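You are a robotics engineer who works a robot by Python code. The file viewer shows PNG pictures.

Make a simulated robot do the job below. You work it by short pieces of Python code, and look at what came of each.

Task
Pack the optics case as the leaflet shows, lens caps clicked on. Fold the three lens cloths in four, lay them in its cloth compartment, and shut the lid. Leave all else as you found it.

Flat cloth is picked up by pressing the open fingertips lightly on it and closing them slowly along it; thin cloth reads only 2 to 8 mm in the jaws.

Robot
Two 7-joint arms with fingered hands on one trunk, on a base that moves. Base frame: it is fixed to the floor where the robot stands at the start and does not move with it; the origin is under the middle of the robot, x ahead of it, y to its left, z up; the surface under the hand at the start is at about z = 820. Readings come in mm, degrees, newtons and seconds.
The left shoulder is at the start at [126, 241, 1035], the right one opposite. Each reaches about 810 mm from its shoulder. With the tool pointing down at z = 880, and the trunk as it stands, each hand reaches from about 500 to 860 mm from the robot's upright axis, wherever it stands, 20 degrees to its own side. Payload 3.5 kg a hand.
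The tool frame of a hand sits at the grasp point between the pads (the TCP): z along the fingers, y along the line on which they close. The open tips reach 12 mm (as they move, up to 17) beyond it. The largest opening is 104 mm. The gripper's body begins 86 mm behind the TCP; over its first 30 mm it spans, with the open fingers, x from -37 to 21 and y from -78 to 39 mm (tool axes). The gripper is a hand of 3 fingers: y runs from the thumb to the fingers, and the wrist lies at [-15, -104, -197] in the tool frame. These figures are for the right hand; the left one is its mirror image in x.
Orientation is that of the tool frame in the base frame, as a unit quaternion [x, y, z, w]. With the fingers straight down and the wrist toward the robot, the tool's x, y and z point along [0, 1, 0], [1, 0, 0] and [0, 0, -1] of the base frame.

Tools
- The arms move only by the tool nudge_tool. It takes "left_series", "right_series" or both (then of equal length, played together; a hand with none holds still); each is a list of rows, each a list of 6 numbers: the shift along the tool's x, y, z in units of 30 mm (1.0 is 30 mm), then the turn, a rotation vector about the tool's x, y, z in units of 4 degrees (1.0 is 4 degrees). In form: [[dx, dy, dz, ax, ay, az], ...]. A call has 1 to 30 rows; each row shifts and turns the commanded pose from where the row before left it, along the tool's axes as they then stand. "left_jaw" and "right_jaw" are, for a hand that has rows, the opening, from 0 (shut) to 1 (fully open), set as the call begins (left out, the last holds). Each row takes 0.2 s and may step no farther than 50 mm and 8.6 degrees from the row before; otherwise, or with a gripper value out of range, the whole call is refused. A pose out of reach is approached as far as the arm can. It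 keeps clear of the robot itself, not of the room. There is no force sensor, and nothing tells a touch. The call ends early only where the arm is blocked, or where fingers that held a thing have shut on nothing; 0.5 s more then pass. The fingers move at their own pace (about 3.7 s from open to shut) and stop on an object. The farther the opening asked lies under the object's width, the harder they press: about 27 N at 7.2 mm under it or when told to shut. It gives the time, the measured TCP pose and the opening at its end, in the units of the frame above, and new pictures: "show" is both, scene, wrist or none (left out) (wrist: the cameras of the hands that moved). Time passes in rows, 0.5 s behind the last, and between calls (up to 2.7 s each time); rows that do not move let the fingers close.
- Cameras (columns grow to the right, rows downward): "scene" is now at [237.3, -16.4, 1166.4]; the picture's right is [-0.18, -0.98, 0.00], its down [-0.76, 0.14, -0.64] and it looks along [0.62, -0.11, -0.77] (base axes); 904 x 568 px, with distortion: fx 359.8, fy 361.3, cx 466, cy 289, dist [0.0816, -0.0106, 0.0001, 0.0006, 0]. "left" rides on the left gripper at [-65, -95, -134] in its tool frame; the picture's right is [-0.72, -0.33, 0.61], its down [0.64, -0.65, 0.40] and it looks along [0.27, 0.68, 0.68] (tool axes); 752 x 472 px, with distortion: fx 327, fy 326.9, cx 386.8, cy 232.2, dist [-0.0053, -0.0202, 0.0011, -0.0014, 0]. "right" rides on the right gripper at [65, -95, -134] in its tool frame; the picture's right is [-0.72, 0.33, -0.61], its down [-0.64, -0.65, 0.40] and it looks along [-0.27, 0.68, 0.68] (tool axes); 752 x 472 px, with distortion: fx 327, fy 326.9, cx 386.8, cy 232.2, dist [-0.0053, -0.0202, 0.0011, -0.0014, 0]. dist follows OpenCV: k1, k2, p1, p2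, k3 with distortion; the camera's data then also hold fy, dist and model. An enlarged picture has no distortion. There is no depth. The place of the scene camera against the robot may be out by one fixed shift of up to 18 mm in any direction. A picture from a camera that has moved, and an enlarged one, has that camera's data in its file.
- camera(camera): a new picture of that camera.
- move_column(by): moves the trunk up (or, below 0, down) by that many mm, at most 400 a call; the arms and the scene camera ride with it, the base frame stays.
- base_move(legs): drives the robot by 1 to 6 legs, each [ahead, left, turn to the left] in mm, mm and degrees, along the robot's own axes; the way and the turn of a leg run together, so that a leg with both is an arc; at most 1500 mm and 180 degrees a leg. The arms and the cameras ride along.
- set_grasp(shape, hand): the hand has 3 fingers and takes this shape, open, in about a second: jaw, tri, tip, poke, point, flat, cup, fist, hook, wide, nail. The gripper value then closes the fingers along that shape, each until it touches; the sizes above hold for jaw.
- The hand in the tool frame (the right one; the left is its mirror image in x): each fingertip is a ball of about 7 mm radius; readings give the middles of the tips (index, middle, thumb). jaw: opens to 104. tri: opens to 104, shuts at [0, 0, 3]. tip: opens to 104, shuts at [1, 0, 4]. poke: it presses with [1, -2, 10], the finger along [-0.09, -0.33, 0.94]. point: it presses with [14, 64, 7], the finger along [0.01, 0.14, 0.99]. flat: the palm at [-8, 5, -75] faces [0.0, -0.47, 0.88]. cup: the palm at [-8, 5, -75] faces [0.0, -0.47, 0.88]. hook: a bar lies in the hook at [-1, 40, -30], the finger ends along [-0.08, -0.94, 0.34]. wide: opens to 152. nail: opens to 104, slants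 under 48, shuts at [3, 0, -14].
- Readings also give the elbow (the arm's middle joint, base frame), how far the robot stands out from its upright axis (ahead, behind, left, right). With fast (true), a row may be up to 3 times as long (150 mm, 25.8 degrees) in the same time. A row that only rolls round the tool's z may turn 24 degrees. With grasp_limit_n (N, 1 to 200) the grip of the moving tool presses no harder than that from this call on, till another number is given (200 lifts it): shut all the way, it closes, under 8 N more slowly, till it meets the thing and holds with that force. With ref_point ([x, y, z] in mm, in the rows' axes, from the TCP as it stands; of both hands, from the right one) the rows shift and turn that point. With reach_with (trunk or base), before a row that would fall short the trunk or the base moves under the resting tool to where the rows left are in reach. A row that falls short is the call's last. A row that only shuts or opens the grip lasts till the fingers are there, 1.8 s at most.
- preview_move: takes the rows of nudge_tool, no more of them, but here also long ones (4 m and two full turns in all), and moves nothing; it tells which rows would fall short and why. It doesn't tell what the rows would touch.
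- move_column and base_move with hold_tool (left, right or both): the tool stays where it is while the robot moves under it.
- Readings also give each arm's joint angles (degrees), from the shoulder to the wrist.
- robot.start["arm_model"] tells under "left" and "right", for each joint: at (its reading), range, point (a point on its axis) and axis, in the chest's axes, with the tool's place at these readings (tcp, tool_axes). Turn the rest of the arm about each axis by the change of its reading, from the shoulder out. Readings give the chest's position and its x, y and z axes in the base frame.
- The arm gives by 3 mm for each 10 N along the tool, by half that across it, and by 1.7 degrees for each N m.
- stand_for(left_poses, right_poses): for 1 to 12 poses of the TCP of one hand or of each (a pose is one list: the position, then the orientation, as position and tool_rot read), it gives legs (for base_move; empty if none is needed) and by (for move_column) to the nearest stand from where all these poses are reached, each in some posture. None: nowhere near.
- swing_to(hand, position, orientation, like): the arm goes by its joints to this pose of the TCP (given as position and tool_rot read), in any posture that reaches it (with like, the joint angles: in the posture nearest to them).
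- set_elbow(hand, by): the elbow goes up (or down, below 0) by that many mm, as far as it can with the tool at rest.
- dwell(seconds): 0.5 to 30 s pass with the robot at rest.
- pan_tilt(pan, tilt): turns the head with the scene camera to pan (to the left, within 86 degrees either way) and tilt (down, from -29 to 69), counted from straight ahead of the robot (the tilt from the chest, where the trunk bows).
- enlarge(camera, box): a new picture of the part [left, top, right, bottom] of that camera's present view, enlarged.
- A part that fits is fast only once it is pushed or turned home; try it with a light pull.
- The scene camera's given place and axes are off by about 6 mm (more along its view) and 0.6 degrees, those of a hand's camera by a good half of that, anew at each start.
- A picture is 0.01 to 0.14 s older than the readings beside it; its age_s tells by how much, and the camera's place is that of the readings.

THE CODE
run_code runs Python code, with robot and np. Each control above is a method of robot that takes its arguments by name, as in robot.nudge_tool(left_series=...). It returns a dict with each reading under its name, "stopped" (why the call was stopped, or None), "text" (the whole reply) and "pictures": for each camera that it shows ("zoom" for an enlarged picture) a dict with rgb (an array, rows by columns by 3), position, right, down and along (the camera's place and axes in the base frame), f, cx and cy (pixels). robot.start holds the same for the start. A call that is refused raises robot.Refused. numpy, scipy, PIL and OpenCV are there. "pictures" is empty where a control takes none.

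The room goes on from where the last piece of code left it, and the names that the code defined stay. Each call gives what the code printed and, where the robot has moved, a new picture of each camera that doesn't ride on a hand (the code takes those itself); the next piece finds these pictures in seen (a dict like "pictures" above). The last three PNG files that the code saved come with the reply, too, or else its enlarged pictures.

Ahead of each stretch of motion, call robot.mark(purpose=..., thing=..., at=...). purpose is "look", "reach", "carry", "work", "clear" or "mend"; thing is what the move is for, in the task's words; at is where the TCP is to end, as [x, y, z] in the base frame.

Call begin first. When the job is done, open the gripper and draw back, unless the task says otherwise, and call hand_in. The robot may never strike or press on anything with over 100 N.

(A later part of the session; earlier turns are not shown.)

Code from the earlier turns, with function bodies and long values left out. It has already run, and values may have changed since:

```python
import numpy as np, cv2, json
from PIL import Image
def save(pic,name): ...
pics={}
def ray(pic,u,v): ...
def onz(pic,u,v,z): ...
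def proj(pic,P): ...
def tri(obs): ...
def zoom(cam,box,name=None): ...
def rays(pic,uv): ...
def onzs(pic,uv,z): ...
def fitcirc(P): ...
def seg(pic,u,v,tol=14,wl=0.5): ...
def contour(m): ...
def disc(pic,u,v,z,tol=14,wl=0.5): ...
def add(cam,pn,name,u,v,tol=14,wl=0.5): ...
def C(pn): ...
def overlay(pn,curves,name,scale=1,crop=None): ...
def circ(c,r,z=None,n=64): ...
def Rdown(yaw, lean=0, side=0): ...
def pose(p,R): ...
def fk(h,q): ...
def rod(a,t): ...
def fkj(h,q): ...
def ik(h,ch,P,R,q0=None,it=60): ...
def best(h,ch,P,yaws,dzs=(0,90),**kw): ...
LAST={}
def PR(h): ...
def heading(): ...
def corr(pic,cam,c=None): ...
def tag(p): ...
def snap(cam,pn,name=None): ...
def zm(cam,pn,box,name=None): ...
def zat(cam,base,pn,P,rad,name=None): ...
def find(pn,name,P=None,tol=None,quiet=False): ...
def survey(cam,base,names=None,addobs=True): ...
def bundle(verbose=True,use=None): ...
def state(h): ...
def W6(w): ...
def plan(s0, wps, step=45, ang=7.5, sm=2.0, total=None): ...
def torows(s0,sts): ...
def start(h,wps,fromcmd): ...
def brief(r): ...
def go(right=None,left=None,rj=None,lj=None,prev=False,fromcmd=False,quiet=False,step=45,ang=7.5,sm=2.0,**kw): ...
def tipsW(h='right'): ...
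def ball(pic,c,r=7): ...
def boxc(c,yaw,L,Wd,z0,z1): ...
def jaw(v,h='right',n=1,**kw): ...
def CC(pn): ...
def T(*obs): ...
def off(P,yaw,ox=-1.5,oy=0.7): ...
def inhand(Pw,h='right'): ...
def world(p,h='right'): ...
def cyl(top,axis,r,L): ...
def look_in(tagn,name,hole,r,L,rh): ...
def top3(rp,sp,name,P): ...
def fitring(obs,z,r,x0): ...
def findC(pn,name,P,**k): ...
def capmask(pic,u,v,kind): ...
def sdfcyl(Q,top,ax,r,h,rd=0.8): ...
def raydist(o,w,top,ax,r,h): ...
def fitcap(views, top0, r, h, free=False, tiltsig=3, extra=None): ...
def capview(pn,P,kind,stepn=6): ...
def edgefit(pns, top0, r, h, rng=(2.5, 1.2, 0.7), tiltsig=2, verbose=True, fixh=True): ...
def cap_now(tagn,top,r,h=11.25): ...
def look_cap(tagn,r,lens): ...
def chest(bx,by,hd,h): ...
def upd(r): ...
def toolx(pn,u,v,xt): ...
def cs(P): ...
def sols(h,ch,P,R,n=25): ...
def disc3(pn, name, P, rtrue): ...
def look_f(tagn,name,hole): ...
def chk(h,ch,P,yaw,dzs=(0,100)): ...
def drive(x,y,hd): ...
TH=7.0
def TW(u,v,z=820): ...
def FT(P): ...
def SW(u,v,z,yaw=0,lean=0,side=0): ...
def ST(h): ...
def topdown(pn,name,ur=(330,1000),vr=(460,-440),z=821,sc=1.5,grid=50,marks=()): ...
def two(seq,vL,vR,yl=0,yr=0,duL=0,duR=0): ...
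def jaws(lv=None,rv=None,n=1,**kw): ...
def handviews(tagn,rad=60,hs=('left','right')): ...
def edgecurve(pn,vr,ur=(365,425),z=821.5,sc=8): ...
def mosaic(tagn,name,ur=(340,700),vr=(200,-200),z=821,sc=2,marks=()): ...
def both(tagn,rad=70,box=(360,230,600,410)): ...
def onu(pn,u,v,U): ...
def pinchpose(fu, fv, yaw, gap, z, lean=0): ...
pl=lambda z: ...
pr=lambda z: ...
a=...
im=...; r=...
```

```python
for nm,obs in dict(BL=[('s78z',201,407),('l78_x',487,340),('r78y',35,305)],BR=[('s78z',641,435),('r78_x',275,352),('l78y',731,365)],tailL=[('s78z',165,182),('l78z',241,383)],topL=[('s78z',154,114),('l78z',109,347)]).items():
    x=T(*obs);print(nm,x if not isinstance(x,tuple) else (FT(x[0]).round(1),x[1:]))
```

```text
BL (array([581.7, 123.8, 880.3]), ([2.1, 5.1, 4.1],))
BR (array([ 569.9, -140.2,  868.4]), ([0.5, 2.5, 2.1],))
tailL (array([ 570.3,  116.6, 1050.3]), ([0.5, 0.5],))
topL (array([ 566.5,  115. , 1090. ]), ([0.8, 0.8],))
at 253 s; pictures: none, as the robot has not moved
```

```python
vL,vR=95,-129
a=dict(left=[SW(480,vL,1092),SW(425,vL,1070),SW(475,vL,1028),SW(598,vL,903)],right=[SW(480,vR,1098),SW(425,vR,1080),SW(475,vR,1038),SW(598,vR,913)])
r=go(**a,prev=True,step=24)
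if 'every row' in r['text']:
    robot.mark(purpose='work',thing='yellow lens cloth (first fold)',at=[float(x) for x in TW(598,vL,903)])
    r=go(**a,step=24)
    for h in('left','right'): snap(h,h[0]+'79')
    mosaic('79','m79.png',ur=(380,640),vr=(200,-200))
    snap('scene','s79');zm('scene','s79z',[370,240,590,390],'s79z.png')
    topdown('s79z','t79.png',ur=(380,640),vr=(200,-200),sc=2,grid=20)
```

```text
19 rows: every row is in reach
left fingertips at the last pose, as now bent (base frame): [[640.0, -725.0, 900.0], [630.0, -709.0, 898.0], [626.0, -721.0, 901.0]]
right fingertips at the last pose, as now bent (base frame): [[662.0, -935.0, 909.0], [666.0, -952.0, 910.0], [650.0, -943.0, 911.0]]
left [ 626.7 -720.4  903.     7.3   -0.4   -0.1] gap 0.0 q [ 83.  21. -98.  81.  44. -62.  75.]
right [ 654.5 -942.2  912.1    7.2   -0.3    0.3] gap 7.2 q [  76.   31.  -86.   87. -140.   65. -113.]
t 257.5 stopped None trunk [-335.0, 419.0]
at 258 s; pictures: scene, m79.png, s79z.png, t79.png
```

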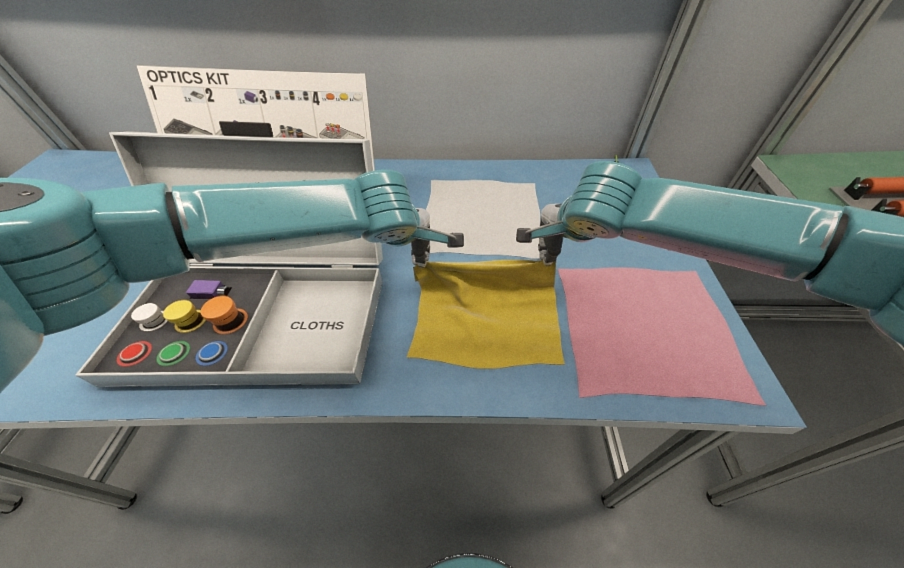

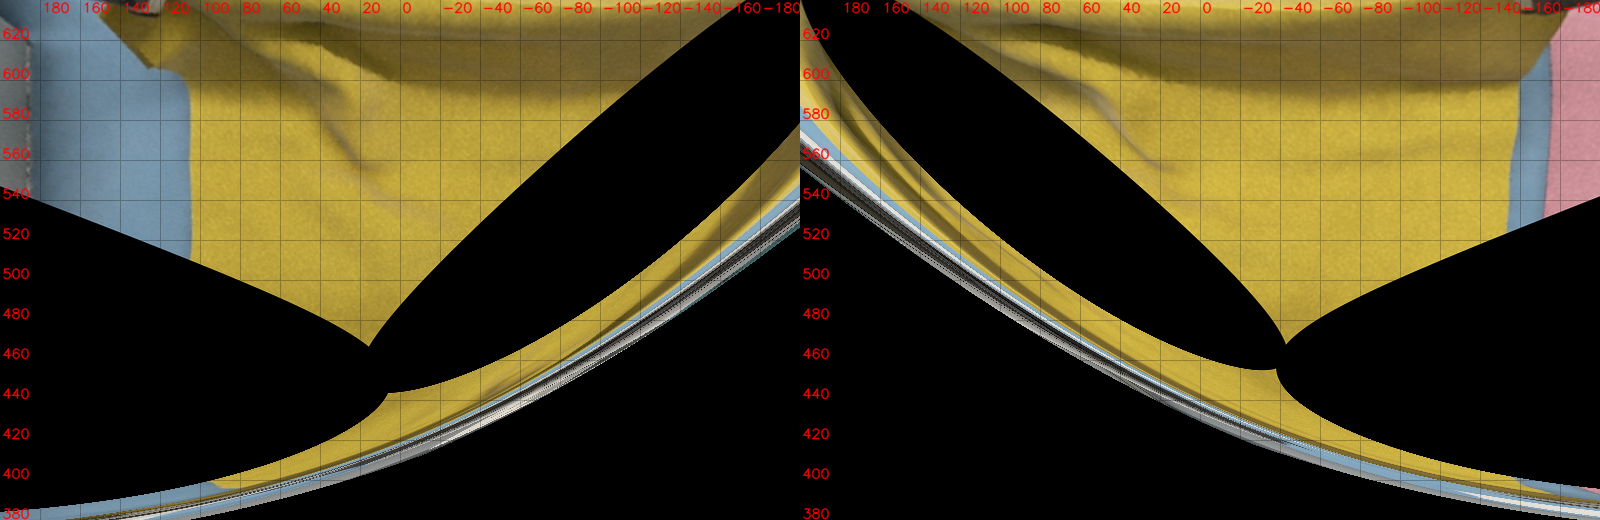

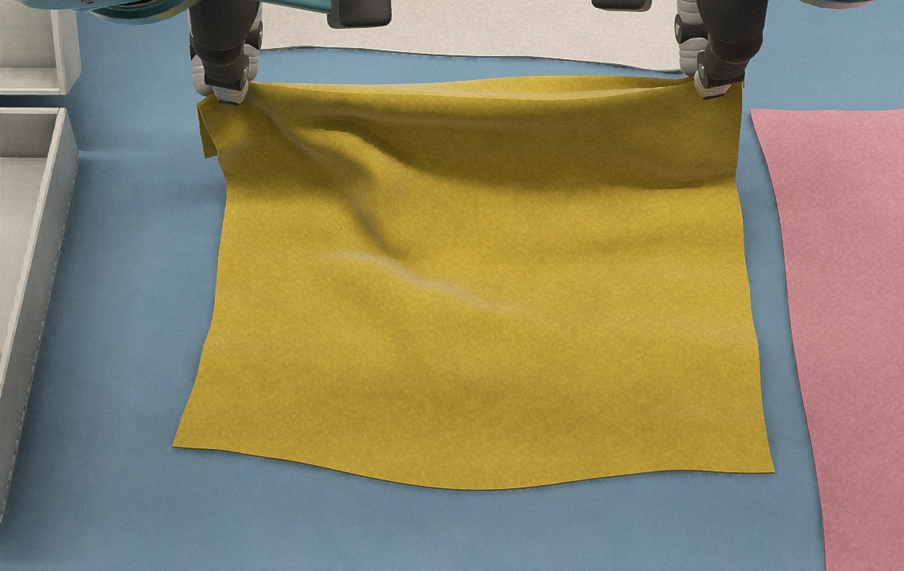

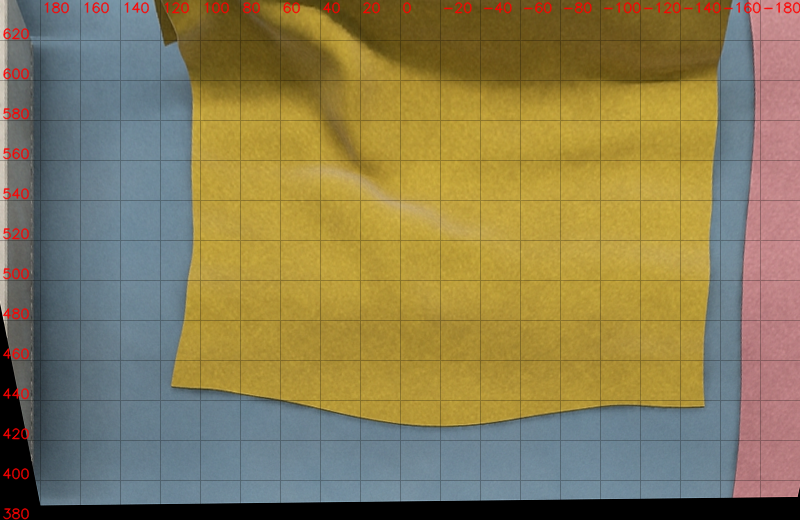

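```python
a=dict(left=[SW(560,95,897),SW(520,95,872),SW(490,94,843)],right=[SW(552,-129,903),SW(508,-130,876),SW(475,-131,843)])
r=go(**a,prev=True,step=18)
if 'every row' in r['text']:
    robot.mark(purpose='work',thing='yellow lens cloth (first fold)',at=[float(x) for x in TW(490,94,843)])
    r=go(**a,step=18)
    im=both('80',rad=80);Image.fromarray(im).save('b80.png')
    mosaic('80','m80.png',ur=(400,620),vr=(200,-200),z=825)
    snap('scene','s80');zm('scene','s80z',[370,260,590,400],'s80z.png')
```

```text
11 rows: every row is in reach
left fingertips at the last pose, as now bent (base frame): [[533.0, -738.0, 839.0], [524.0, -722.0, 837.0], [520.0, -734.0, 840.0]]
right fingertips at the last pose, as now bent (base frame): [[541.0, -952.0, 840.0], [545.0, -969.0, 841.0], [529.0, -960.0, 842.0]]
left [ 520.6 -733.5  842.5    6.8    0.2   -0.1] gap 0.0 q [  75.   28. -103.  103.   27.  -70.   93.]
right [ 533.4 -959.3  842.6    7.2    0.4   -0.3] gap 7.2 q [  65.   39.  -92.  111. -159.   72.  -94.]
t 260.3 stopped None trunk [-335.0, 419.0]
at 260 s; pictures: scene, b80.png, m80.png, s80z.png
```

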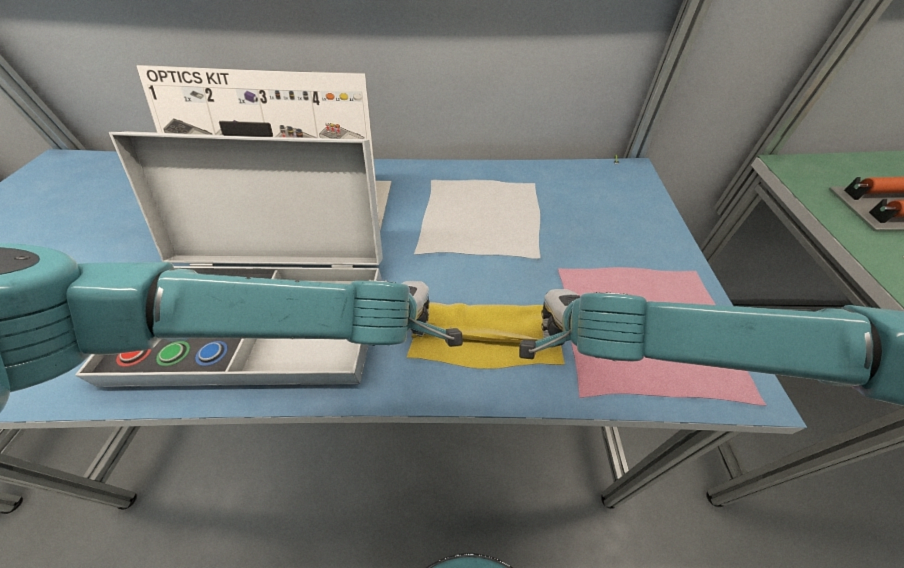

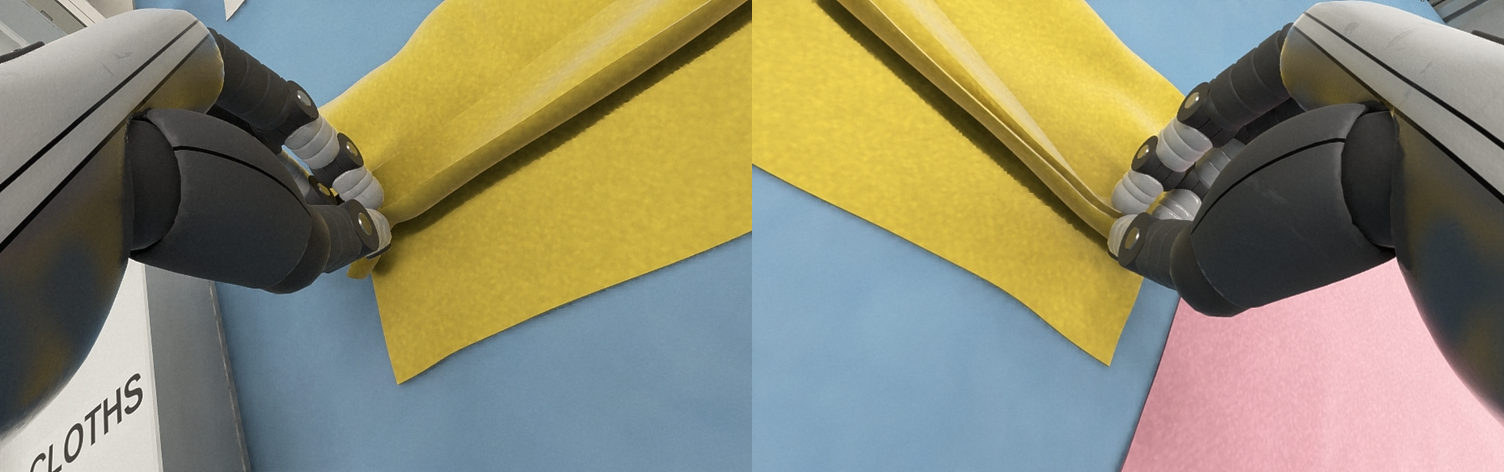

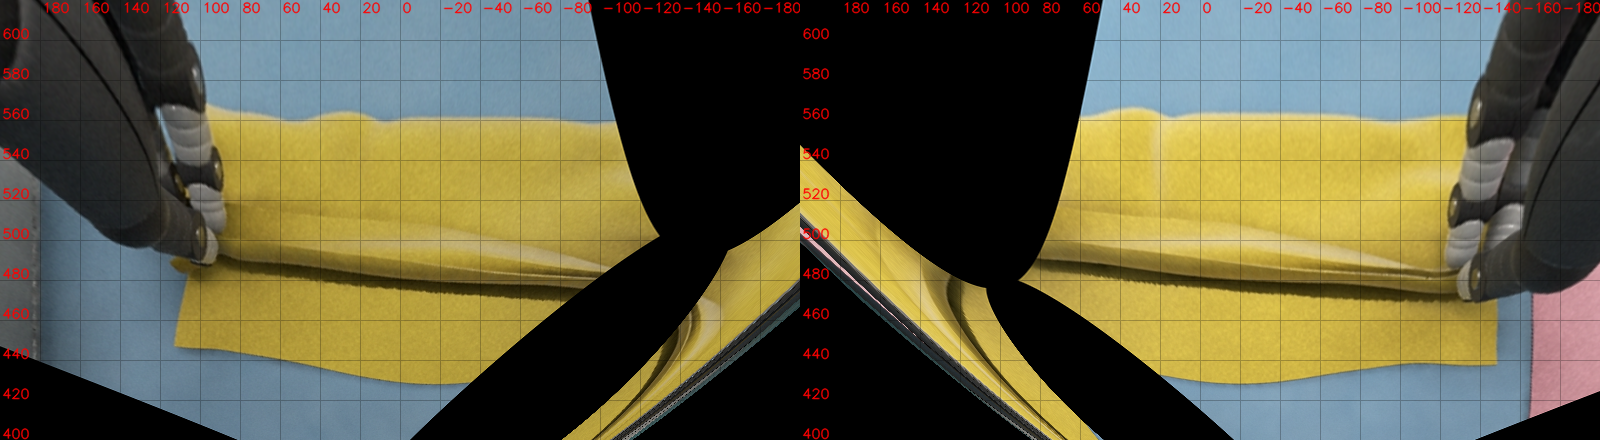

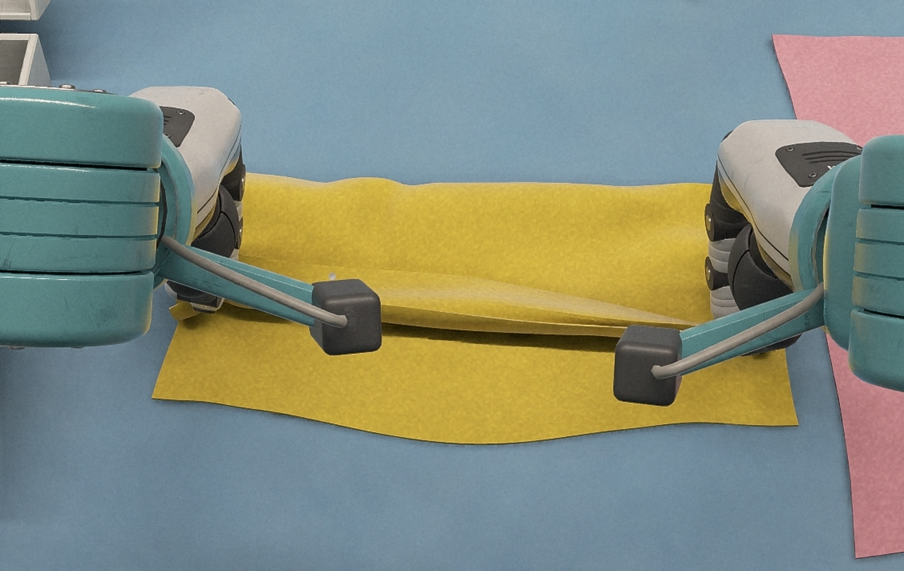

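```python
r=jaws(.3,.3)
im=both('81',rad=70);Image.fromarray(im).save('b81.png')
mosaic('81','m81.png',ur=(400,620),vr=(200,-200),z=825,marks=[FT(t)[:2] for t in tipsW('left')+tipsW('right')])
snap('scene','s81');zm('scene','s81z',[370,260,590,400],'s81z.png')
print([FT(t).round(1) for t in tipsW('left')],[FT(t).round(1) for t in tipsW('right')])
```

```text
left gap 30.2 tips [[-6.1, 20.9, 3.7], [11.1, 22.3, 4.2], [-0.2, -23.6, 2.2]] [490.6  94.4 842.5  -0.2   0.2  -0.1]
right gap 29.4 tips [[6.2, 22.3, 4.6], [-10.9, 21.9, 3.7], [-0.5, -22.6, 2.7]] [ 475.8 -131.2  842.8    0.2    0.3   -0.2]
t 261.6 None
[array([511.5,  88.2, 838.9]), array([512.9, 105.4, 838.4]), array([467. ,  94.3, 840.2])] [array([ 498.1, -124.9,  838.3]), array([ 497.7, -142. ,  839.3]), array([ 453.2, -131.8,  840. ])]
at 262 s; pictures: scene, b81.png, m81.png, s81z.png
```

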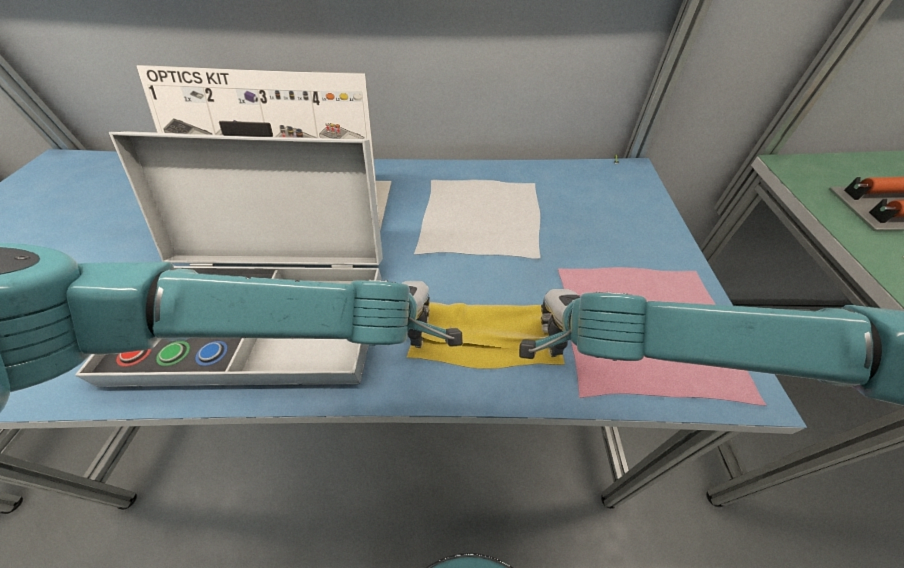

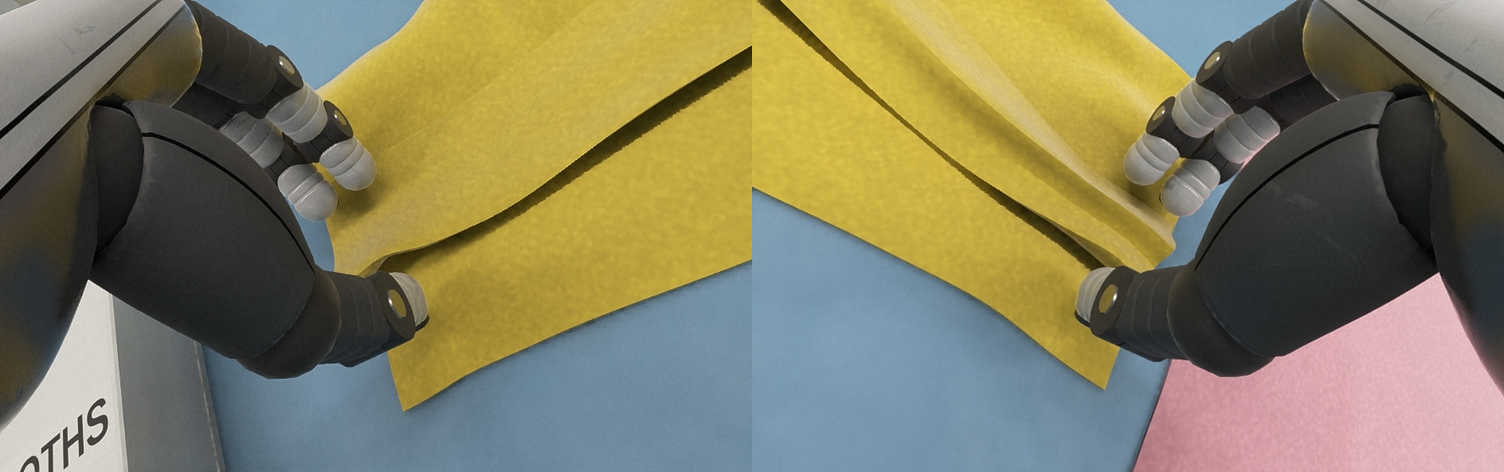

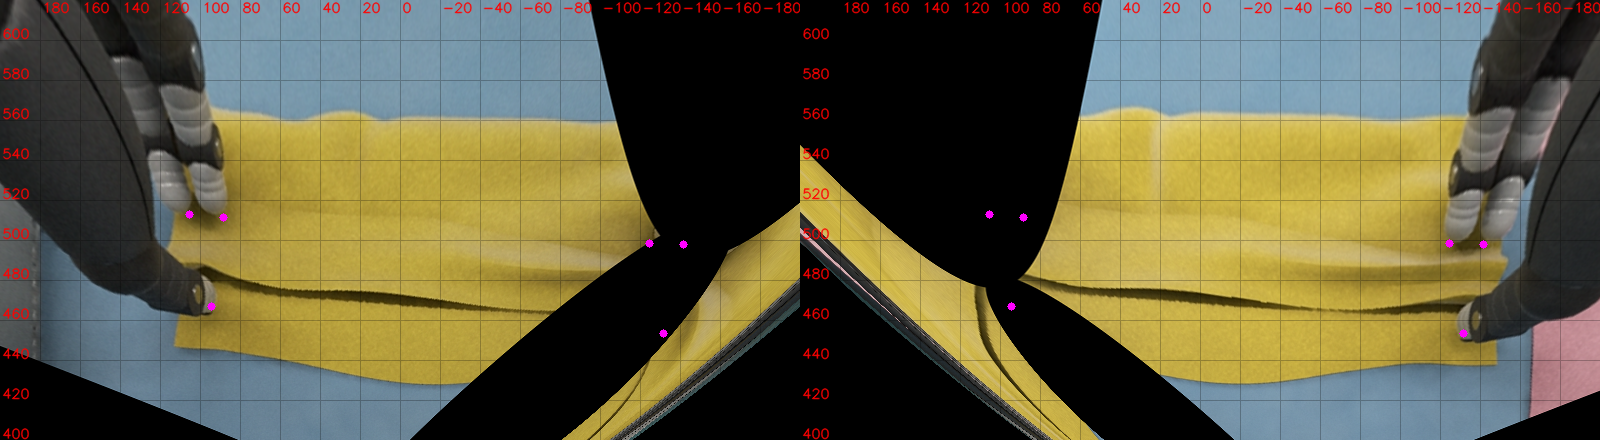

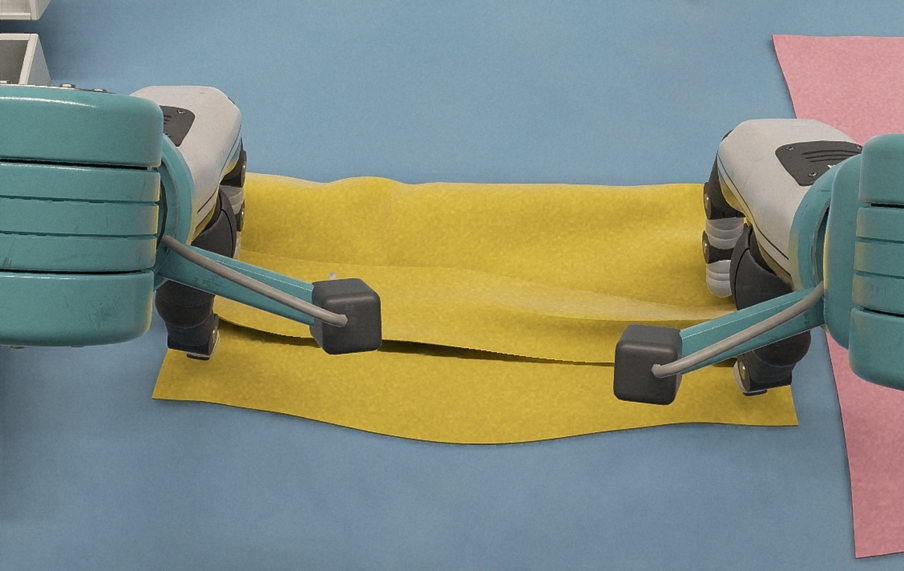

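```python
a=np.asarray(zm('left','l81z',[340,230,490,325])['rgb']);b=np.asarray(zm('right','r81z',[280,215,430,310])['rgb'])
Image.fromarray(np.concatenate([a,b],1).astype(np.uint8)).save('z81.png')
zm('left','l81y',[512,60,752,210],'l81y.png');zm('right','r81y',[0,60,240,210],'r81y.png')
```

```text
at 262 s; pictures: z81.png, l81y.png, r81y.png
```

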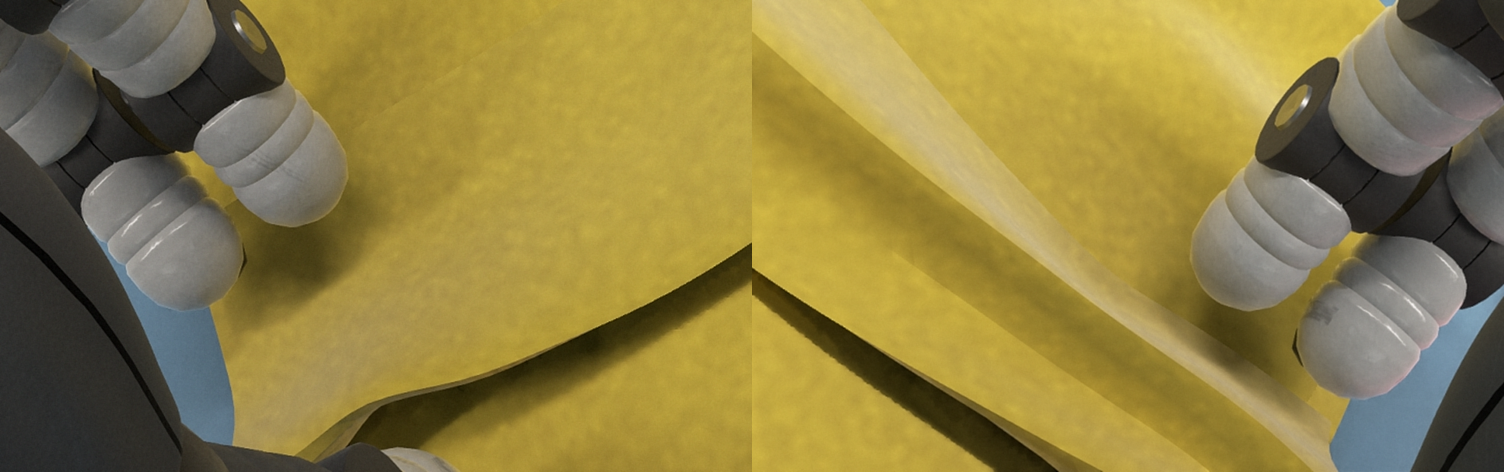

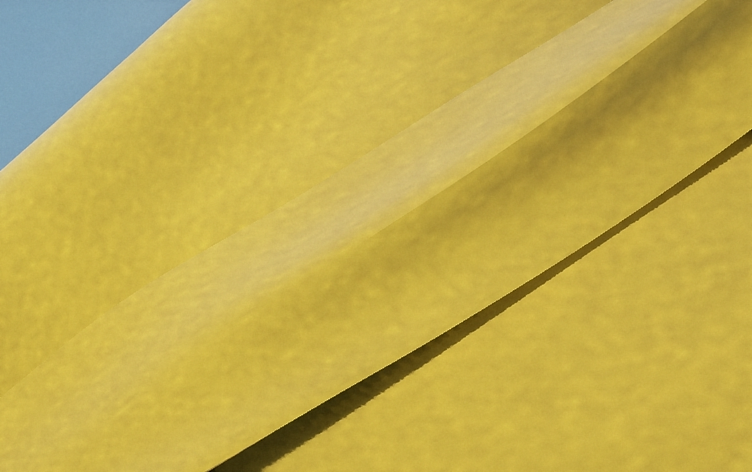

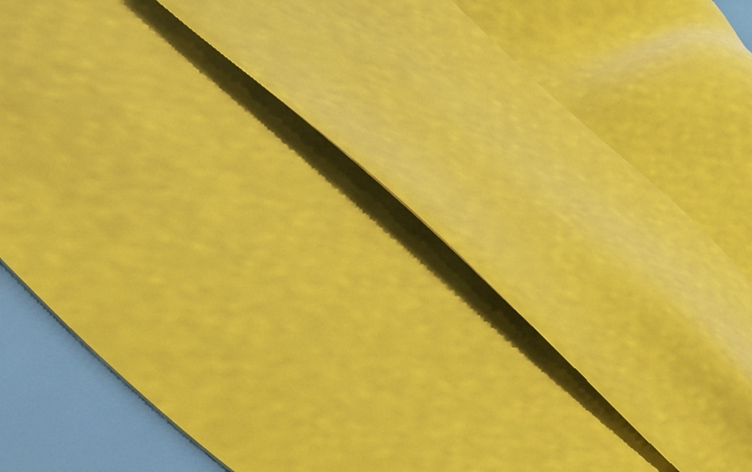

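```python
def fpose(fu,fv,fz,yaw,lean,gap,side=0,thumb=False):
    R=Rdown(yaw+TH,lean,side);R=R.as_matrix() if hasattr(R,'as_matrix') else R
    tip=np.array([0,gap/2+7.3,4.0]) if not thumb else np.array([0,-gap/2-7.8,2.6])
    return list(np.array(TW(fu,fv,fz))-R@tip)+[yaw+TH,lean,side]
fl=lambda u,z:fpose(u,94,z,0,-12,56);fr=lambda u,z:fpose(u,-131,z,0,-12,56)
a=dict(left=[fl(511,841),(fl(511,836),3)],right=[fr(492,842),(fr(492,837),3)])
r=go(**a,prev=True,step=8,ang=3)
r2=go(left=[fl(511,830),fl(445,840)],right=[fr(492,830),fr(425,840)],prev=True)
if 'every row' in r['text'] and 'every row' in r2['text']:
    robot.mark(purpose='work',thing='yellow lens cloth (smooth the hem)',at=[float(x) for x in fl(511,830)[:3]])
    r=go(**a,step=8,ang=3,lj=56/104,rj=56/104)
    print([FT(t).round(1) for t in tipsW('left')],[FT(t).round(1) for t in tipsW('right')])
    r=go(left=[(fl(511,829.8),3)],right=[(fr(492,829.8),3)],step=3)
    print([FT(t).round(1) for t in tipsW('left')],[FT(t).round(1) for t in tipsW('right')])
    im=both('82',rad=70);Image.fromarray(im).save('b82.png')
```

```text
8 rows: every row is in reach
left fingertips at the last pose, as now bent (base frame): [[529.0, -739.0, 839.0], [528.0, -722.0, 838.0], [484.0, -738.0, 849.0]]
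right fingertips at the last pose, as now bent (base frame): [[537.0, -953.0, 839.0], [538.0, -970.0, 840.0], [493.0, -964.0, 850.0]]
6 rows: every row is in reach
left fingertips at the last pose, as now bent (base frame): [[463.0, -747.0, 843.0], [462.0, -730.0, 843.0], [418.0, -746.0, 853.0]]
right fingertips at the last pose, as now bent (base frame): [[470.0, -961.0, 842.0], [471.0, -978.0, 843.0], [427.0, -972.0, 853.0]]
left [ 507.9 -734.9  846.7    6.9  -11.8    0.1] gap 55.3 q [  77.   27. -100.   98.   44.  -70.   83.]
right [ 516.  -961.4  848.1    6.8  -12.    -0. ] gap 54.5 q [  68.   38.  -90.  108. -141.   74. -102.]
t 263.6 stopped None trunk [-335.0, 419.0]
[array([511.1,  88.1, 835.8]), array([510.8, 105.3, 835.3]), array([442. ,  95.2, 851.8])] [array([ 490.4, -125.3,  837.1]), array([ 491.1, -142.1,  837.2]), array([ 422.4, -130.9,  853. ])]
left [ 507.9 -735.9  842.     7.3  -12.2    0.1] gap 55.3 q [  77.   26. -100.   97.   44.  -70.   83.]
right [ 517.  -961.1  841.9    6.9  -11.7    0.1] gap 55.5 q [  68.   38.  -90.  107. -142.   73. -102.]
t 265.0 stopped None trunk [-335.0, 419.0]
[array([510.9,  87.4, 830.9]), array([510.5, 104.6, 830.3]), array([441.9,  94. , 847.3])] [array([ 491.5, -125.1,  831.1]), array([ 492.1, -141.9,  831.1]), array([ 423.4, -130.7,  846.6])]
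at 265 s; pictures: scene, b82.png
```

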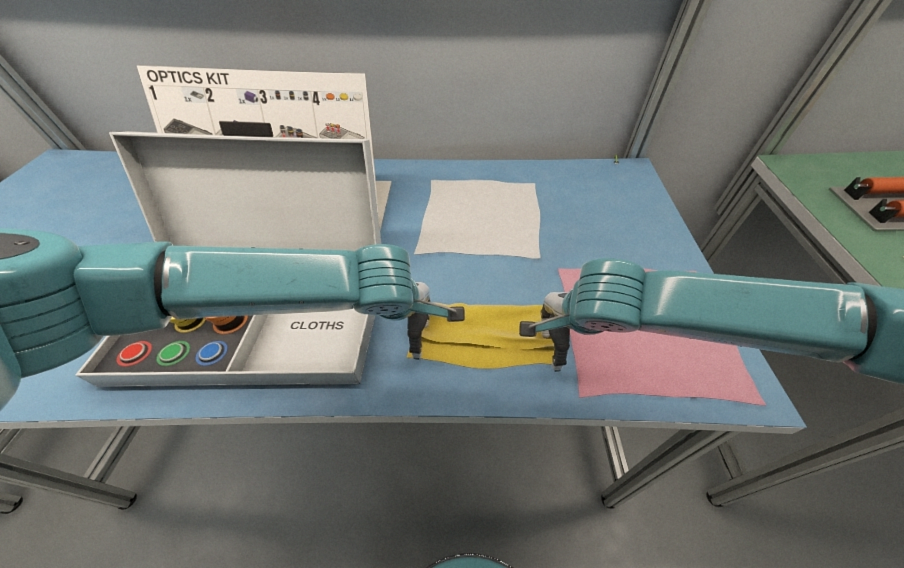

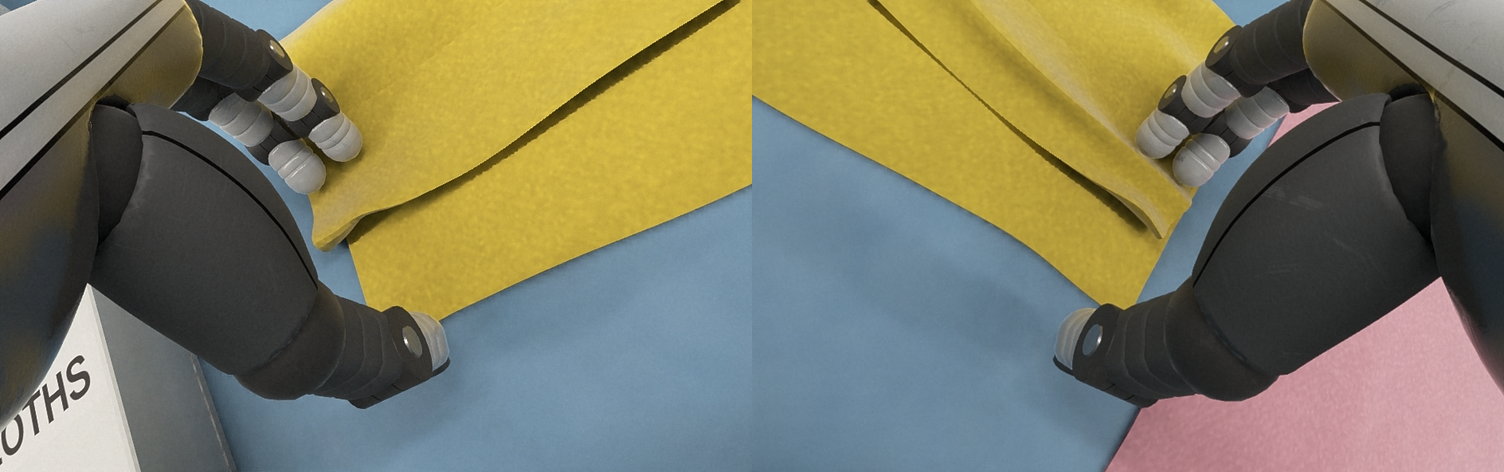

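```python
r=go(left=[fl(476,829.6)],right=[fr(457,829.8)],step=8,fromcmd=True)
print([FT(t).round(1) for t in tipsW('left')],[FT(t).round(1) for t in tipsW('right')])
im=both('83',rad=70);Image.fromarray(im).save('b83.png')
mosaic('83','m83.png',ur=(400,620),vr=(200,-200),z=823,marks=[FT(t)[:2] for t in tipsW('left')+tipsW('right')])
```

```text
left [ 473.3 -740.5  841.9    7.3  -12.2    0.1] gap 55.9 q [  76.   28. -102.  105.   41.  -73.   88.]
right [ 482.3 -965.2  842.2    6.8  -12.    -0. ] gap 56.6 q [  66.   40.  -92.  114. -145.   77.  -97.]
t 266.9 stopped None trunk [-335.0, 419.0]
[array([476. ,  87. , 830.8]), array([475.6, 104.2, 830.2]), array([407. ,  93.6, 847.2])] [array([ 458.5, -124.6,  830.6]), array([ 456.7, -141.4,  832.5]), array([ 388.5, -130.6,  847.1])]
at 267 s; pictures: scene, b83.png, m83.png
```

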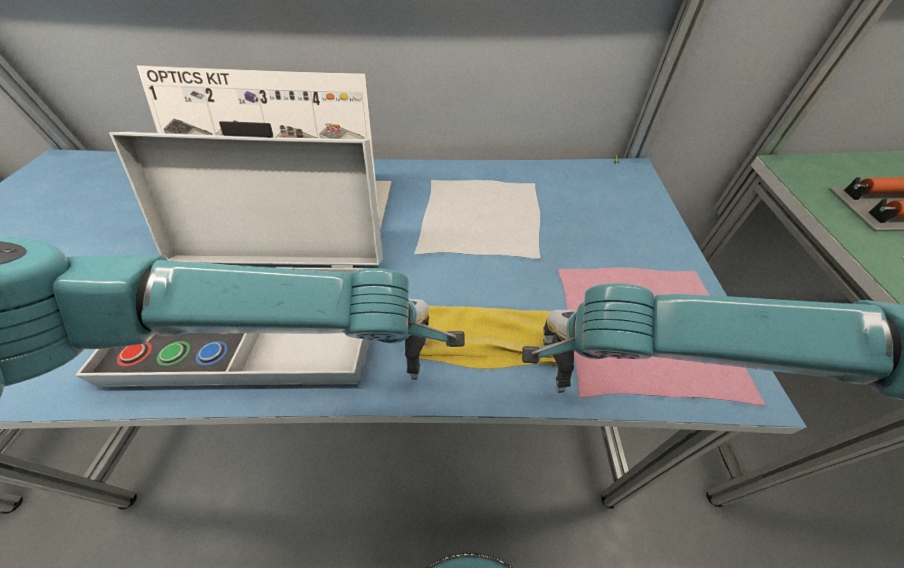

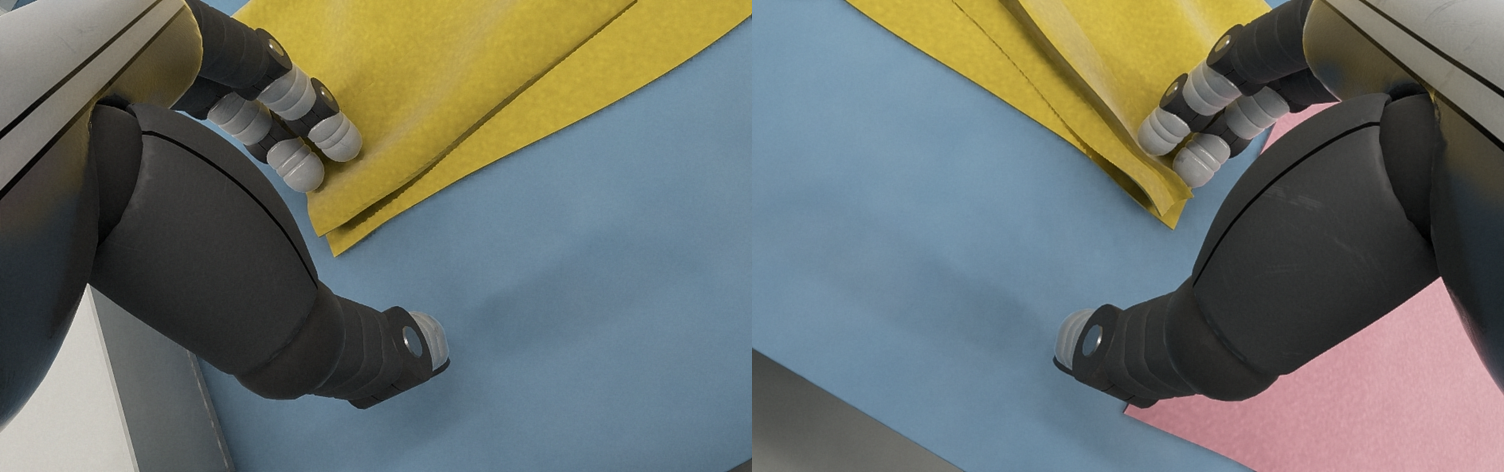

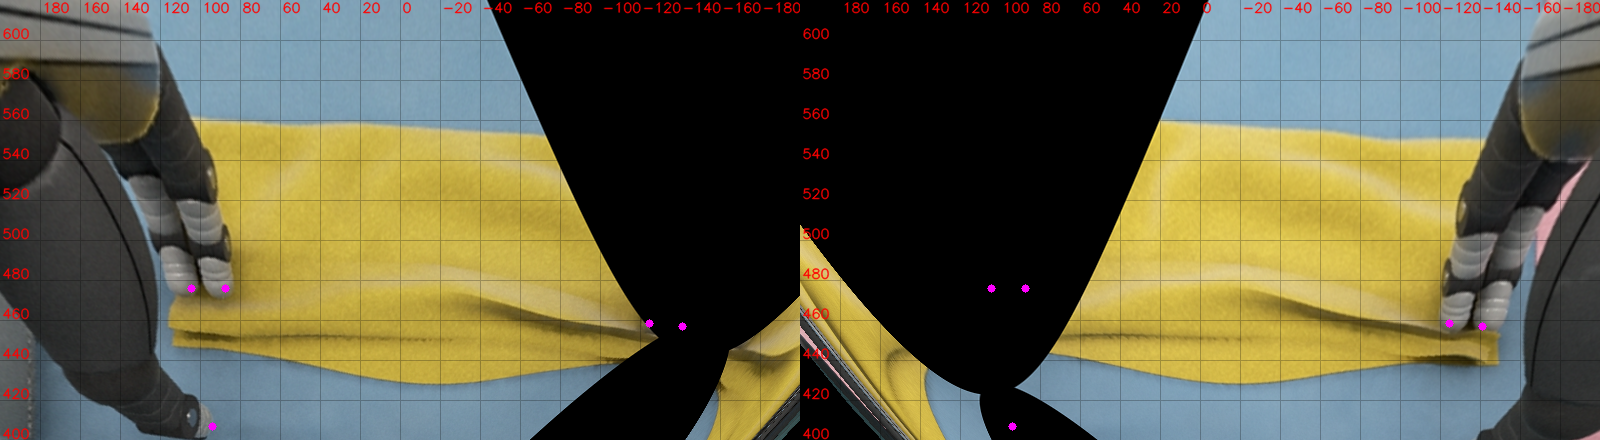

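```python
a=dict(left=[fl(477,842),SW(488,94,846,0,0)],right=[fr(458,843),SW(470,-131,846,0,0)])
r=go(**a,prev=True,step=8,ang=4)
if 'every row' in r['text']:
    r=go(left=[fl(476,840)],right=[fr(457,841)],step=11,fromcmd=True,quiet=True)
    r=go(left=[SW(488,94,846,0,0)],right=[SW(470,-131,846,0,0)],step=8,ang=3,lj=16/104,rj=16/104)
    print([FT(t).round(1) for t in tipsW('left')],[FT(t).round(1) for t in tipsW('right')])
    im=both('84',rad=60);Image.fromarray(im).save('b84.png')
    mosaic('84','m84.png',ur=(400,600),vr=(160,-180),z=824,sc=2.4,marks=[FT(t)[:2] for t in tipsW('left')+tipsW('right')])
    snap('scene','s84');zm('scene','s84z',[390,280,580,400],'s84z.png')
```

```text
10 rows: every row is in reach
left fingertips at the last pose, as now bent (base frame): [[554.0, -736.0, 841.0], [552.0, -719.0, 841.0], [482.0, -739.0, 842.0]]
right fingertips at the last pose, as now bent (base frame): [[562.0, -950.0, 840.0], [563.0, -967.0, 841.0], [492.0, -964.0, 842.0]]
left [ 518.9 -734.4  845.6    6.8    0.2   -0. ] gap 14.6 q [  76.   28. -103.  103.   27.  -71.   93.]
right [ 528.6 -959.7  846.     6.9    0.2    0.1] gap 15.0 q [  65.   40.  -92.  112. -159.   73.  -94.]
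t 270.2 stopped None trunk [-335.0, 419.0]
[array([503.3,  87.4, 842.4]), array([503.2, 104.6, 841.7]), array([472.3,  94.4, 843.4])] [array([ 485.5, -124.5,  841.6]), array([ 484.7, -142. ,  841.8]), array([ 455.5, -130.8,  843.1])]
at 270 s; pictures: scene, b84.png, m84.png, s84z.png
```

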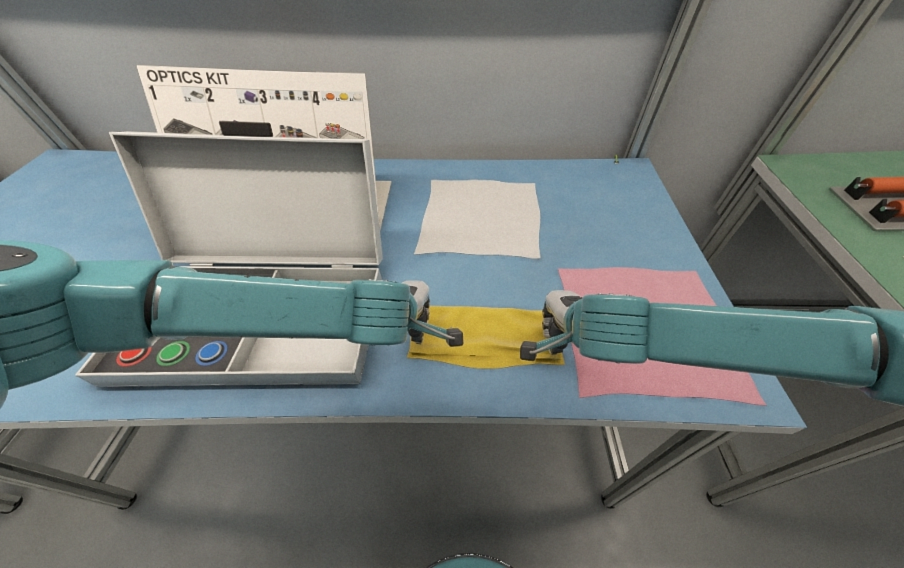

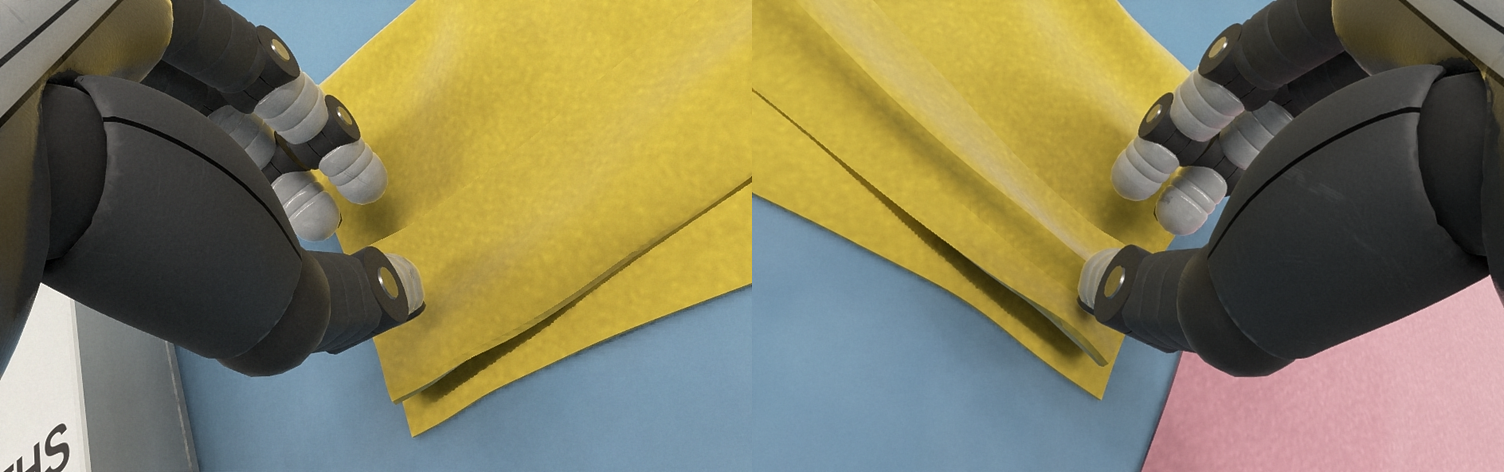

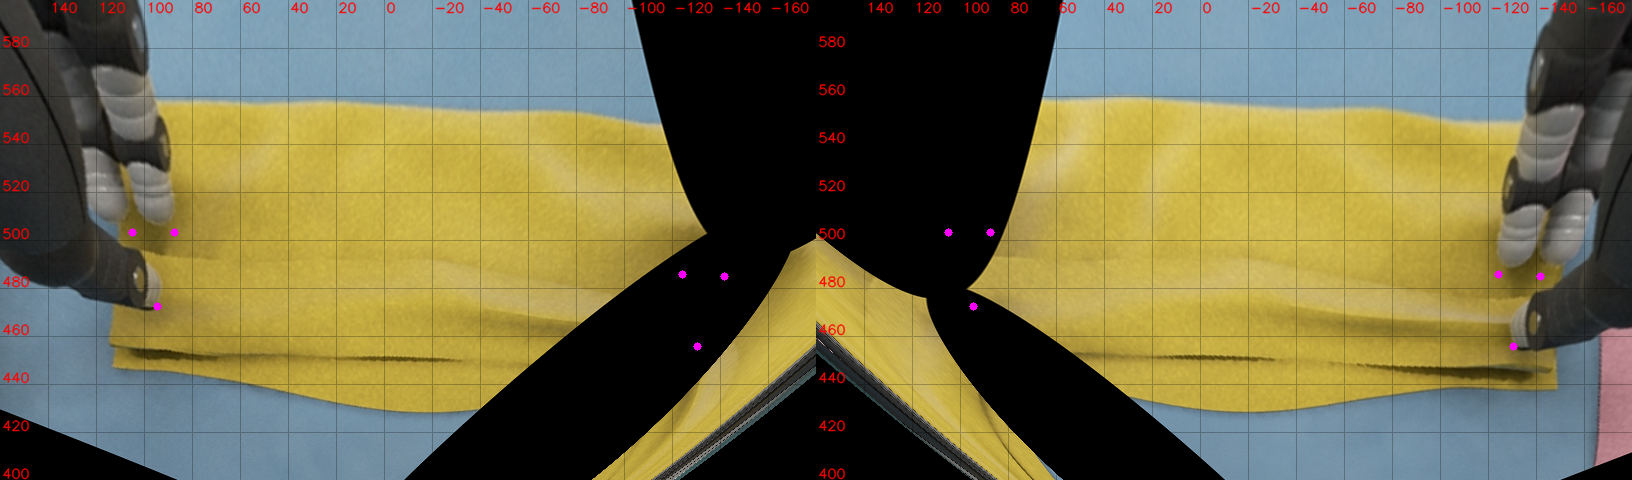

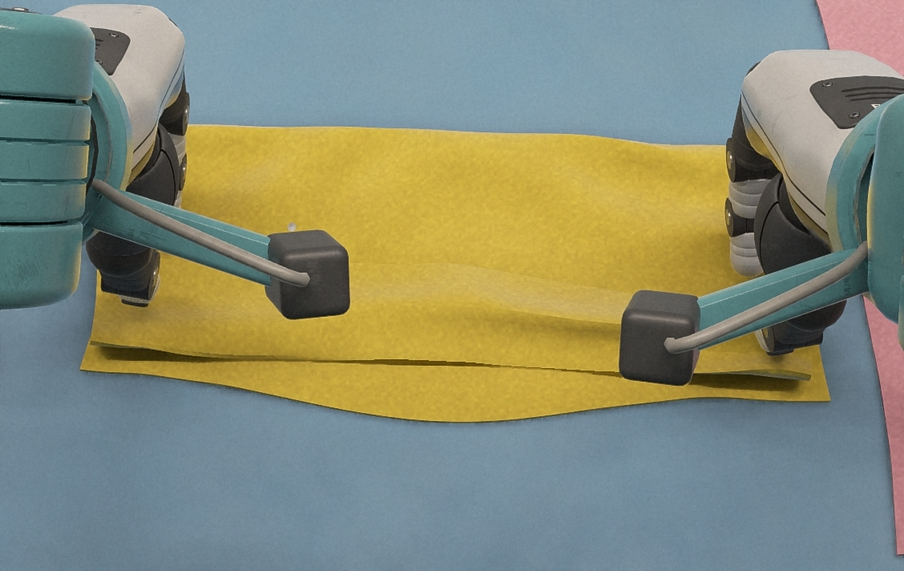

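```python
L=lambda z:SW(504.5,94,z,0,.6);R_=lambda z:SW(486.5,-131,z,0,.6)
r=go(left=[L(842),(L(833.2),3)],right=[R_(842),(R_(833.4),3)],step=9)
print([FT(t).round(1) for t in tipsW('left')],[FT(t).round(1) for t in tipsW('right')])
r=jaws(.62,.62)
im=both('85',rad=70);Image.fromarray(im).save('b85.png')
mosaic('85','m85.png',ur=(400,600),vr=(160,-180),z=824,sc=2.4,marks=[FT(t)[:2] for t in tipsW('left')+tipsW('right')])
snap('scene','s85');zm('scene','s85z',[390,280,580,400],'s85z.png')
```

```text
left [ 533.9 -732.7  834.3    7.3    0.6    0. ] gap 17.3 q [  74.   26. -103.   98.   26.  -68.   92.]
right [ 544.4 -957.3  835.5    6.9    0.2    0.2] gap 15.6 q [  65.   38.  -92.  107. -158.   70.  -95.]
t 272.1 stopped None trunk [-335.0, 419.0]
[array([518.4,  87.4, 831.2]), array([518.2, 104.6, 830.6]), array([487.4,  94.1, 831.9])] [array([ 501.4, -124. ,  831.1]), array([ 500.7, -141.5,  831.3]), array([ 471.4, -130.3,  832.7])]
left gap 40.7 tips [[-5.9, 23.5, 4.0], [10.8, 25.0, 3.7], [0.4, -32.0, 4.1]] [503.9  94.  834.2   0.3   0.5  -0. ]
right gap 45.4 tips [[6.1, 24.9, 3.5], [-11.4, 33.0, 4.0], [0.2, -31.4, 3.4]] [ 486.8 -130.6  834.1   -0.1    0.3    0.1]
t 274.3 None
at 275 s; pictures: scene, b85.png, m85.png, s85z.png
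```

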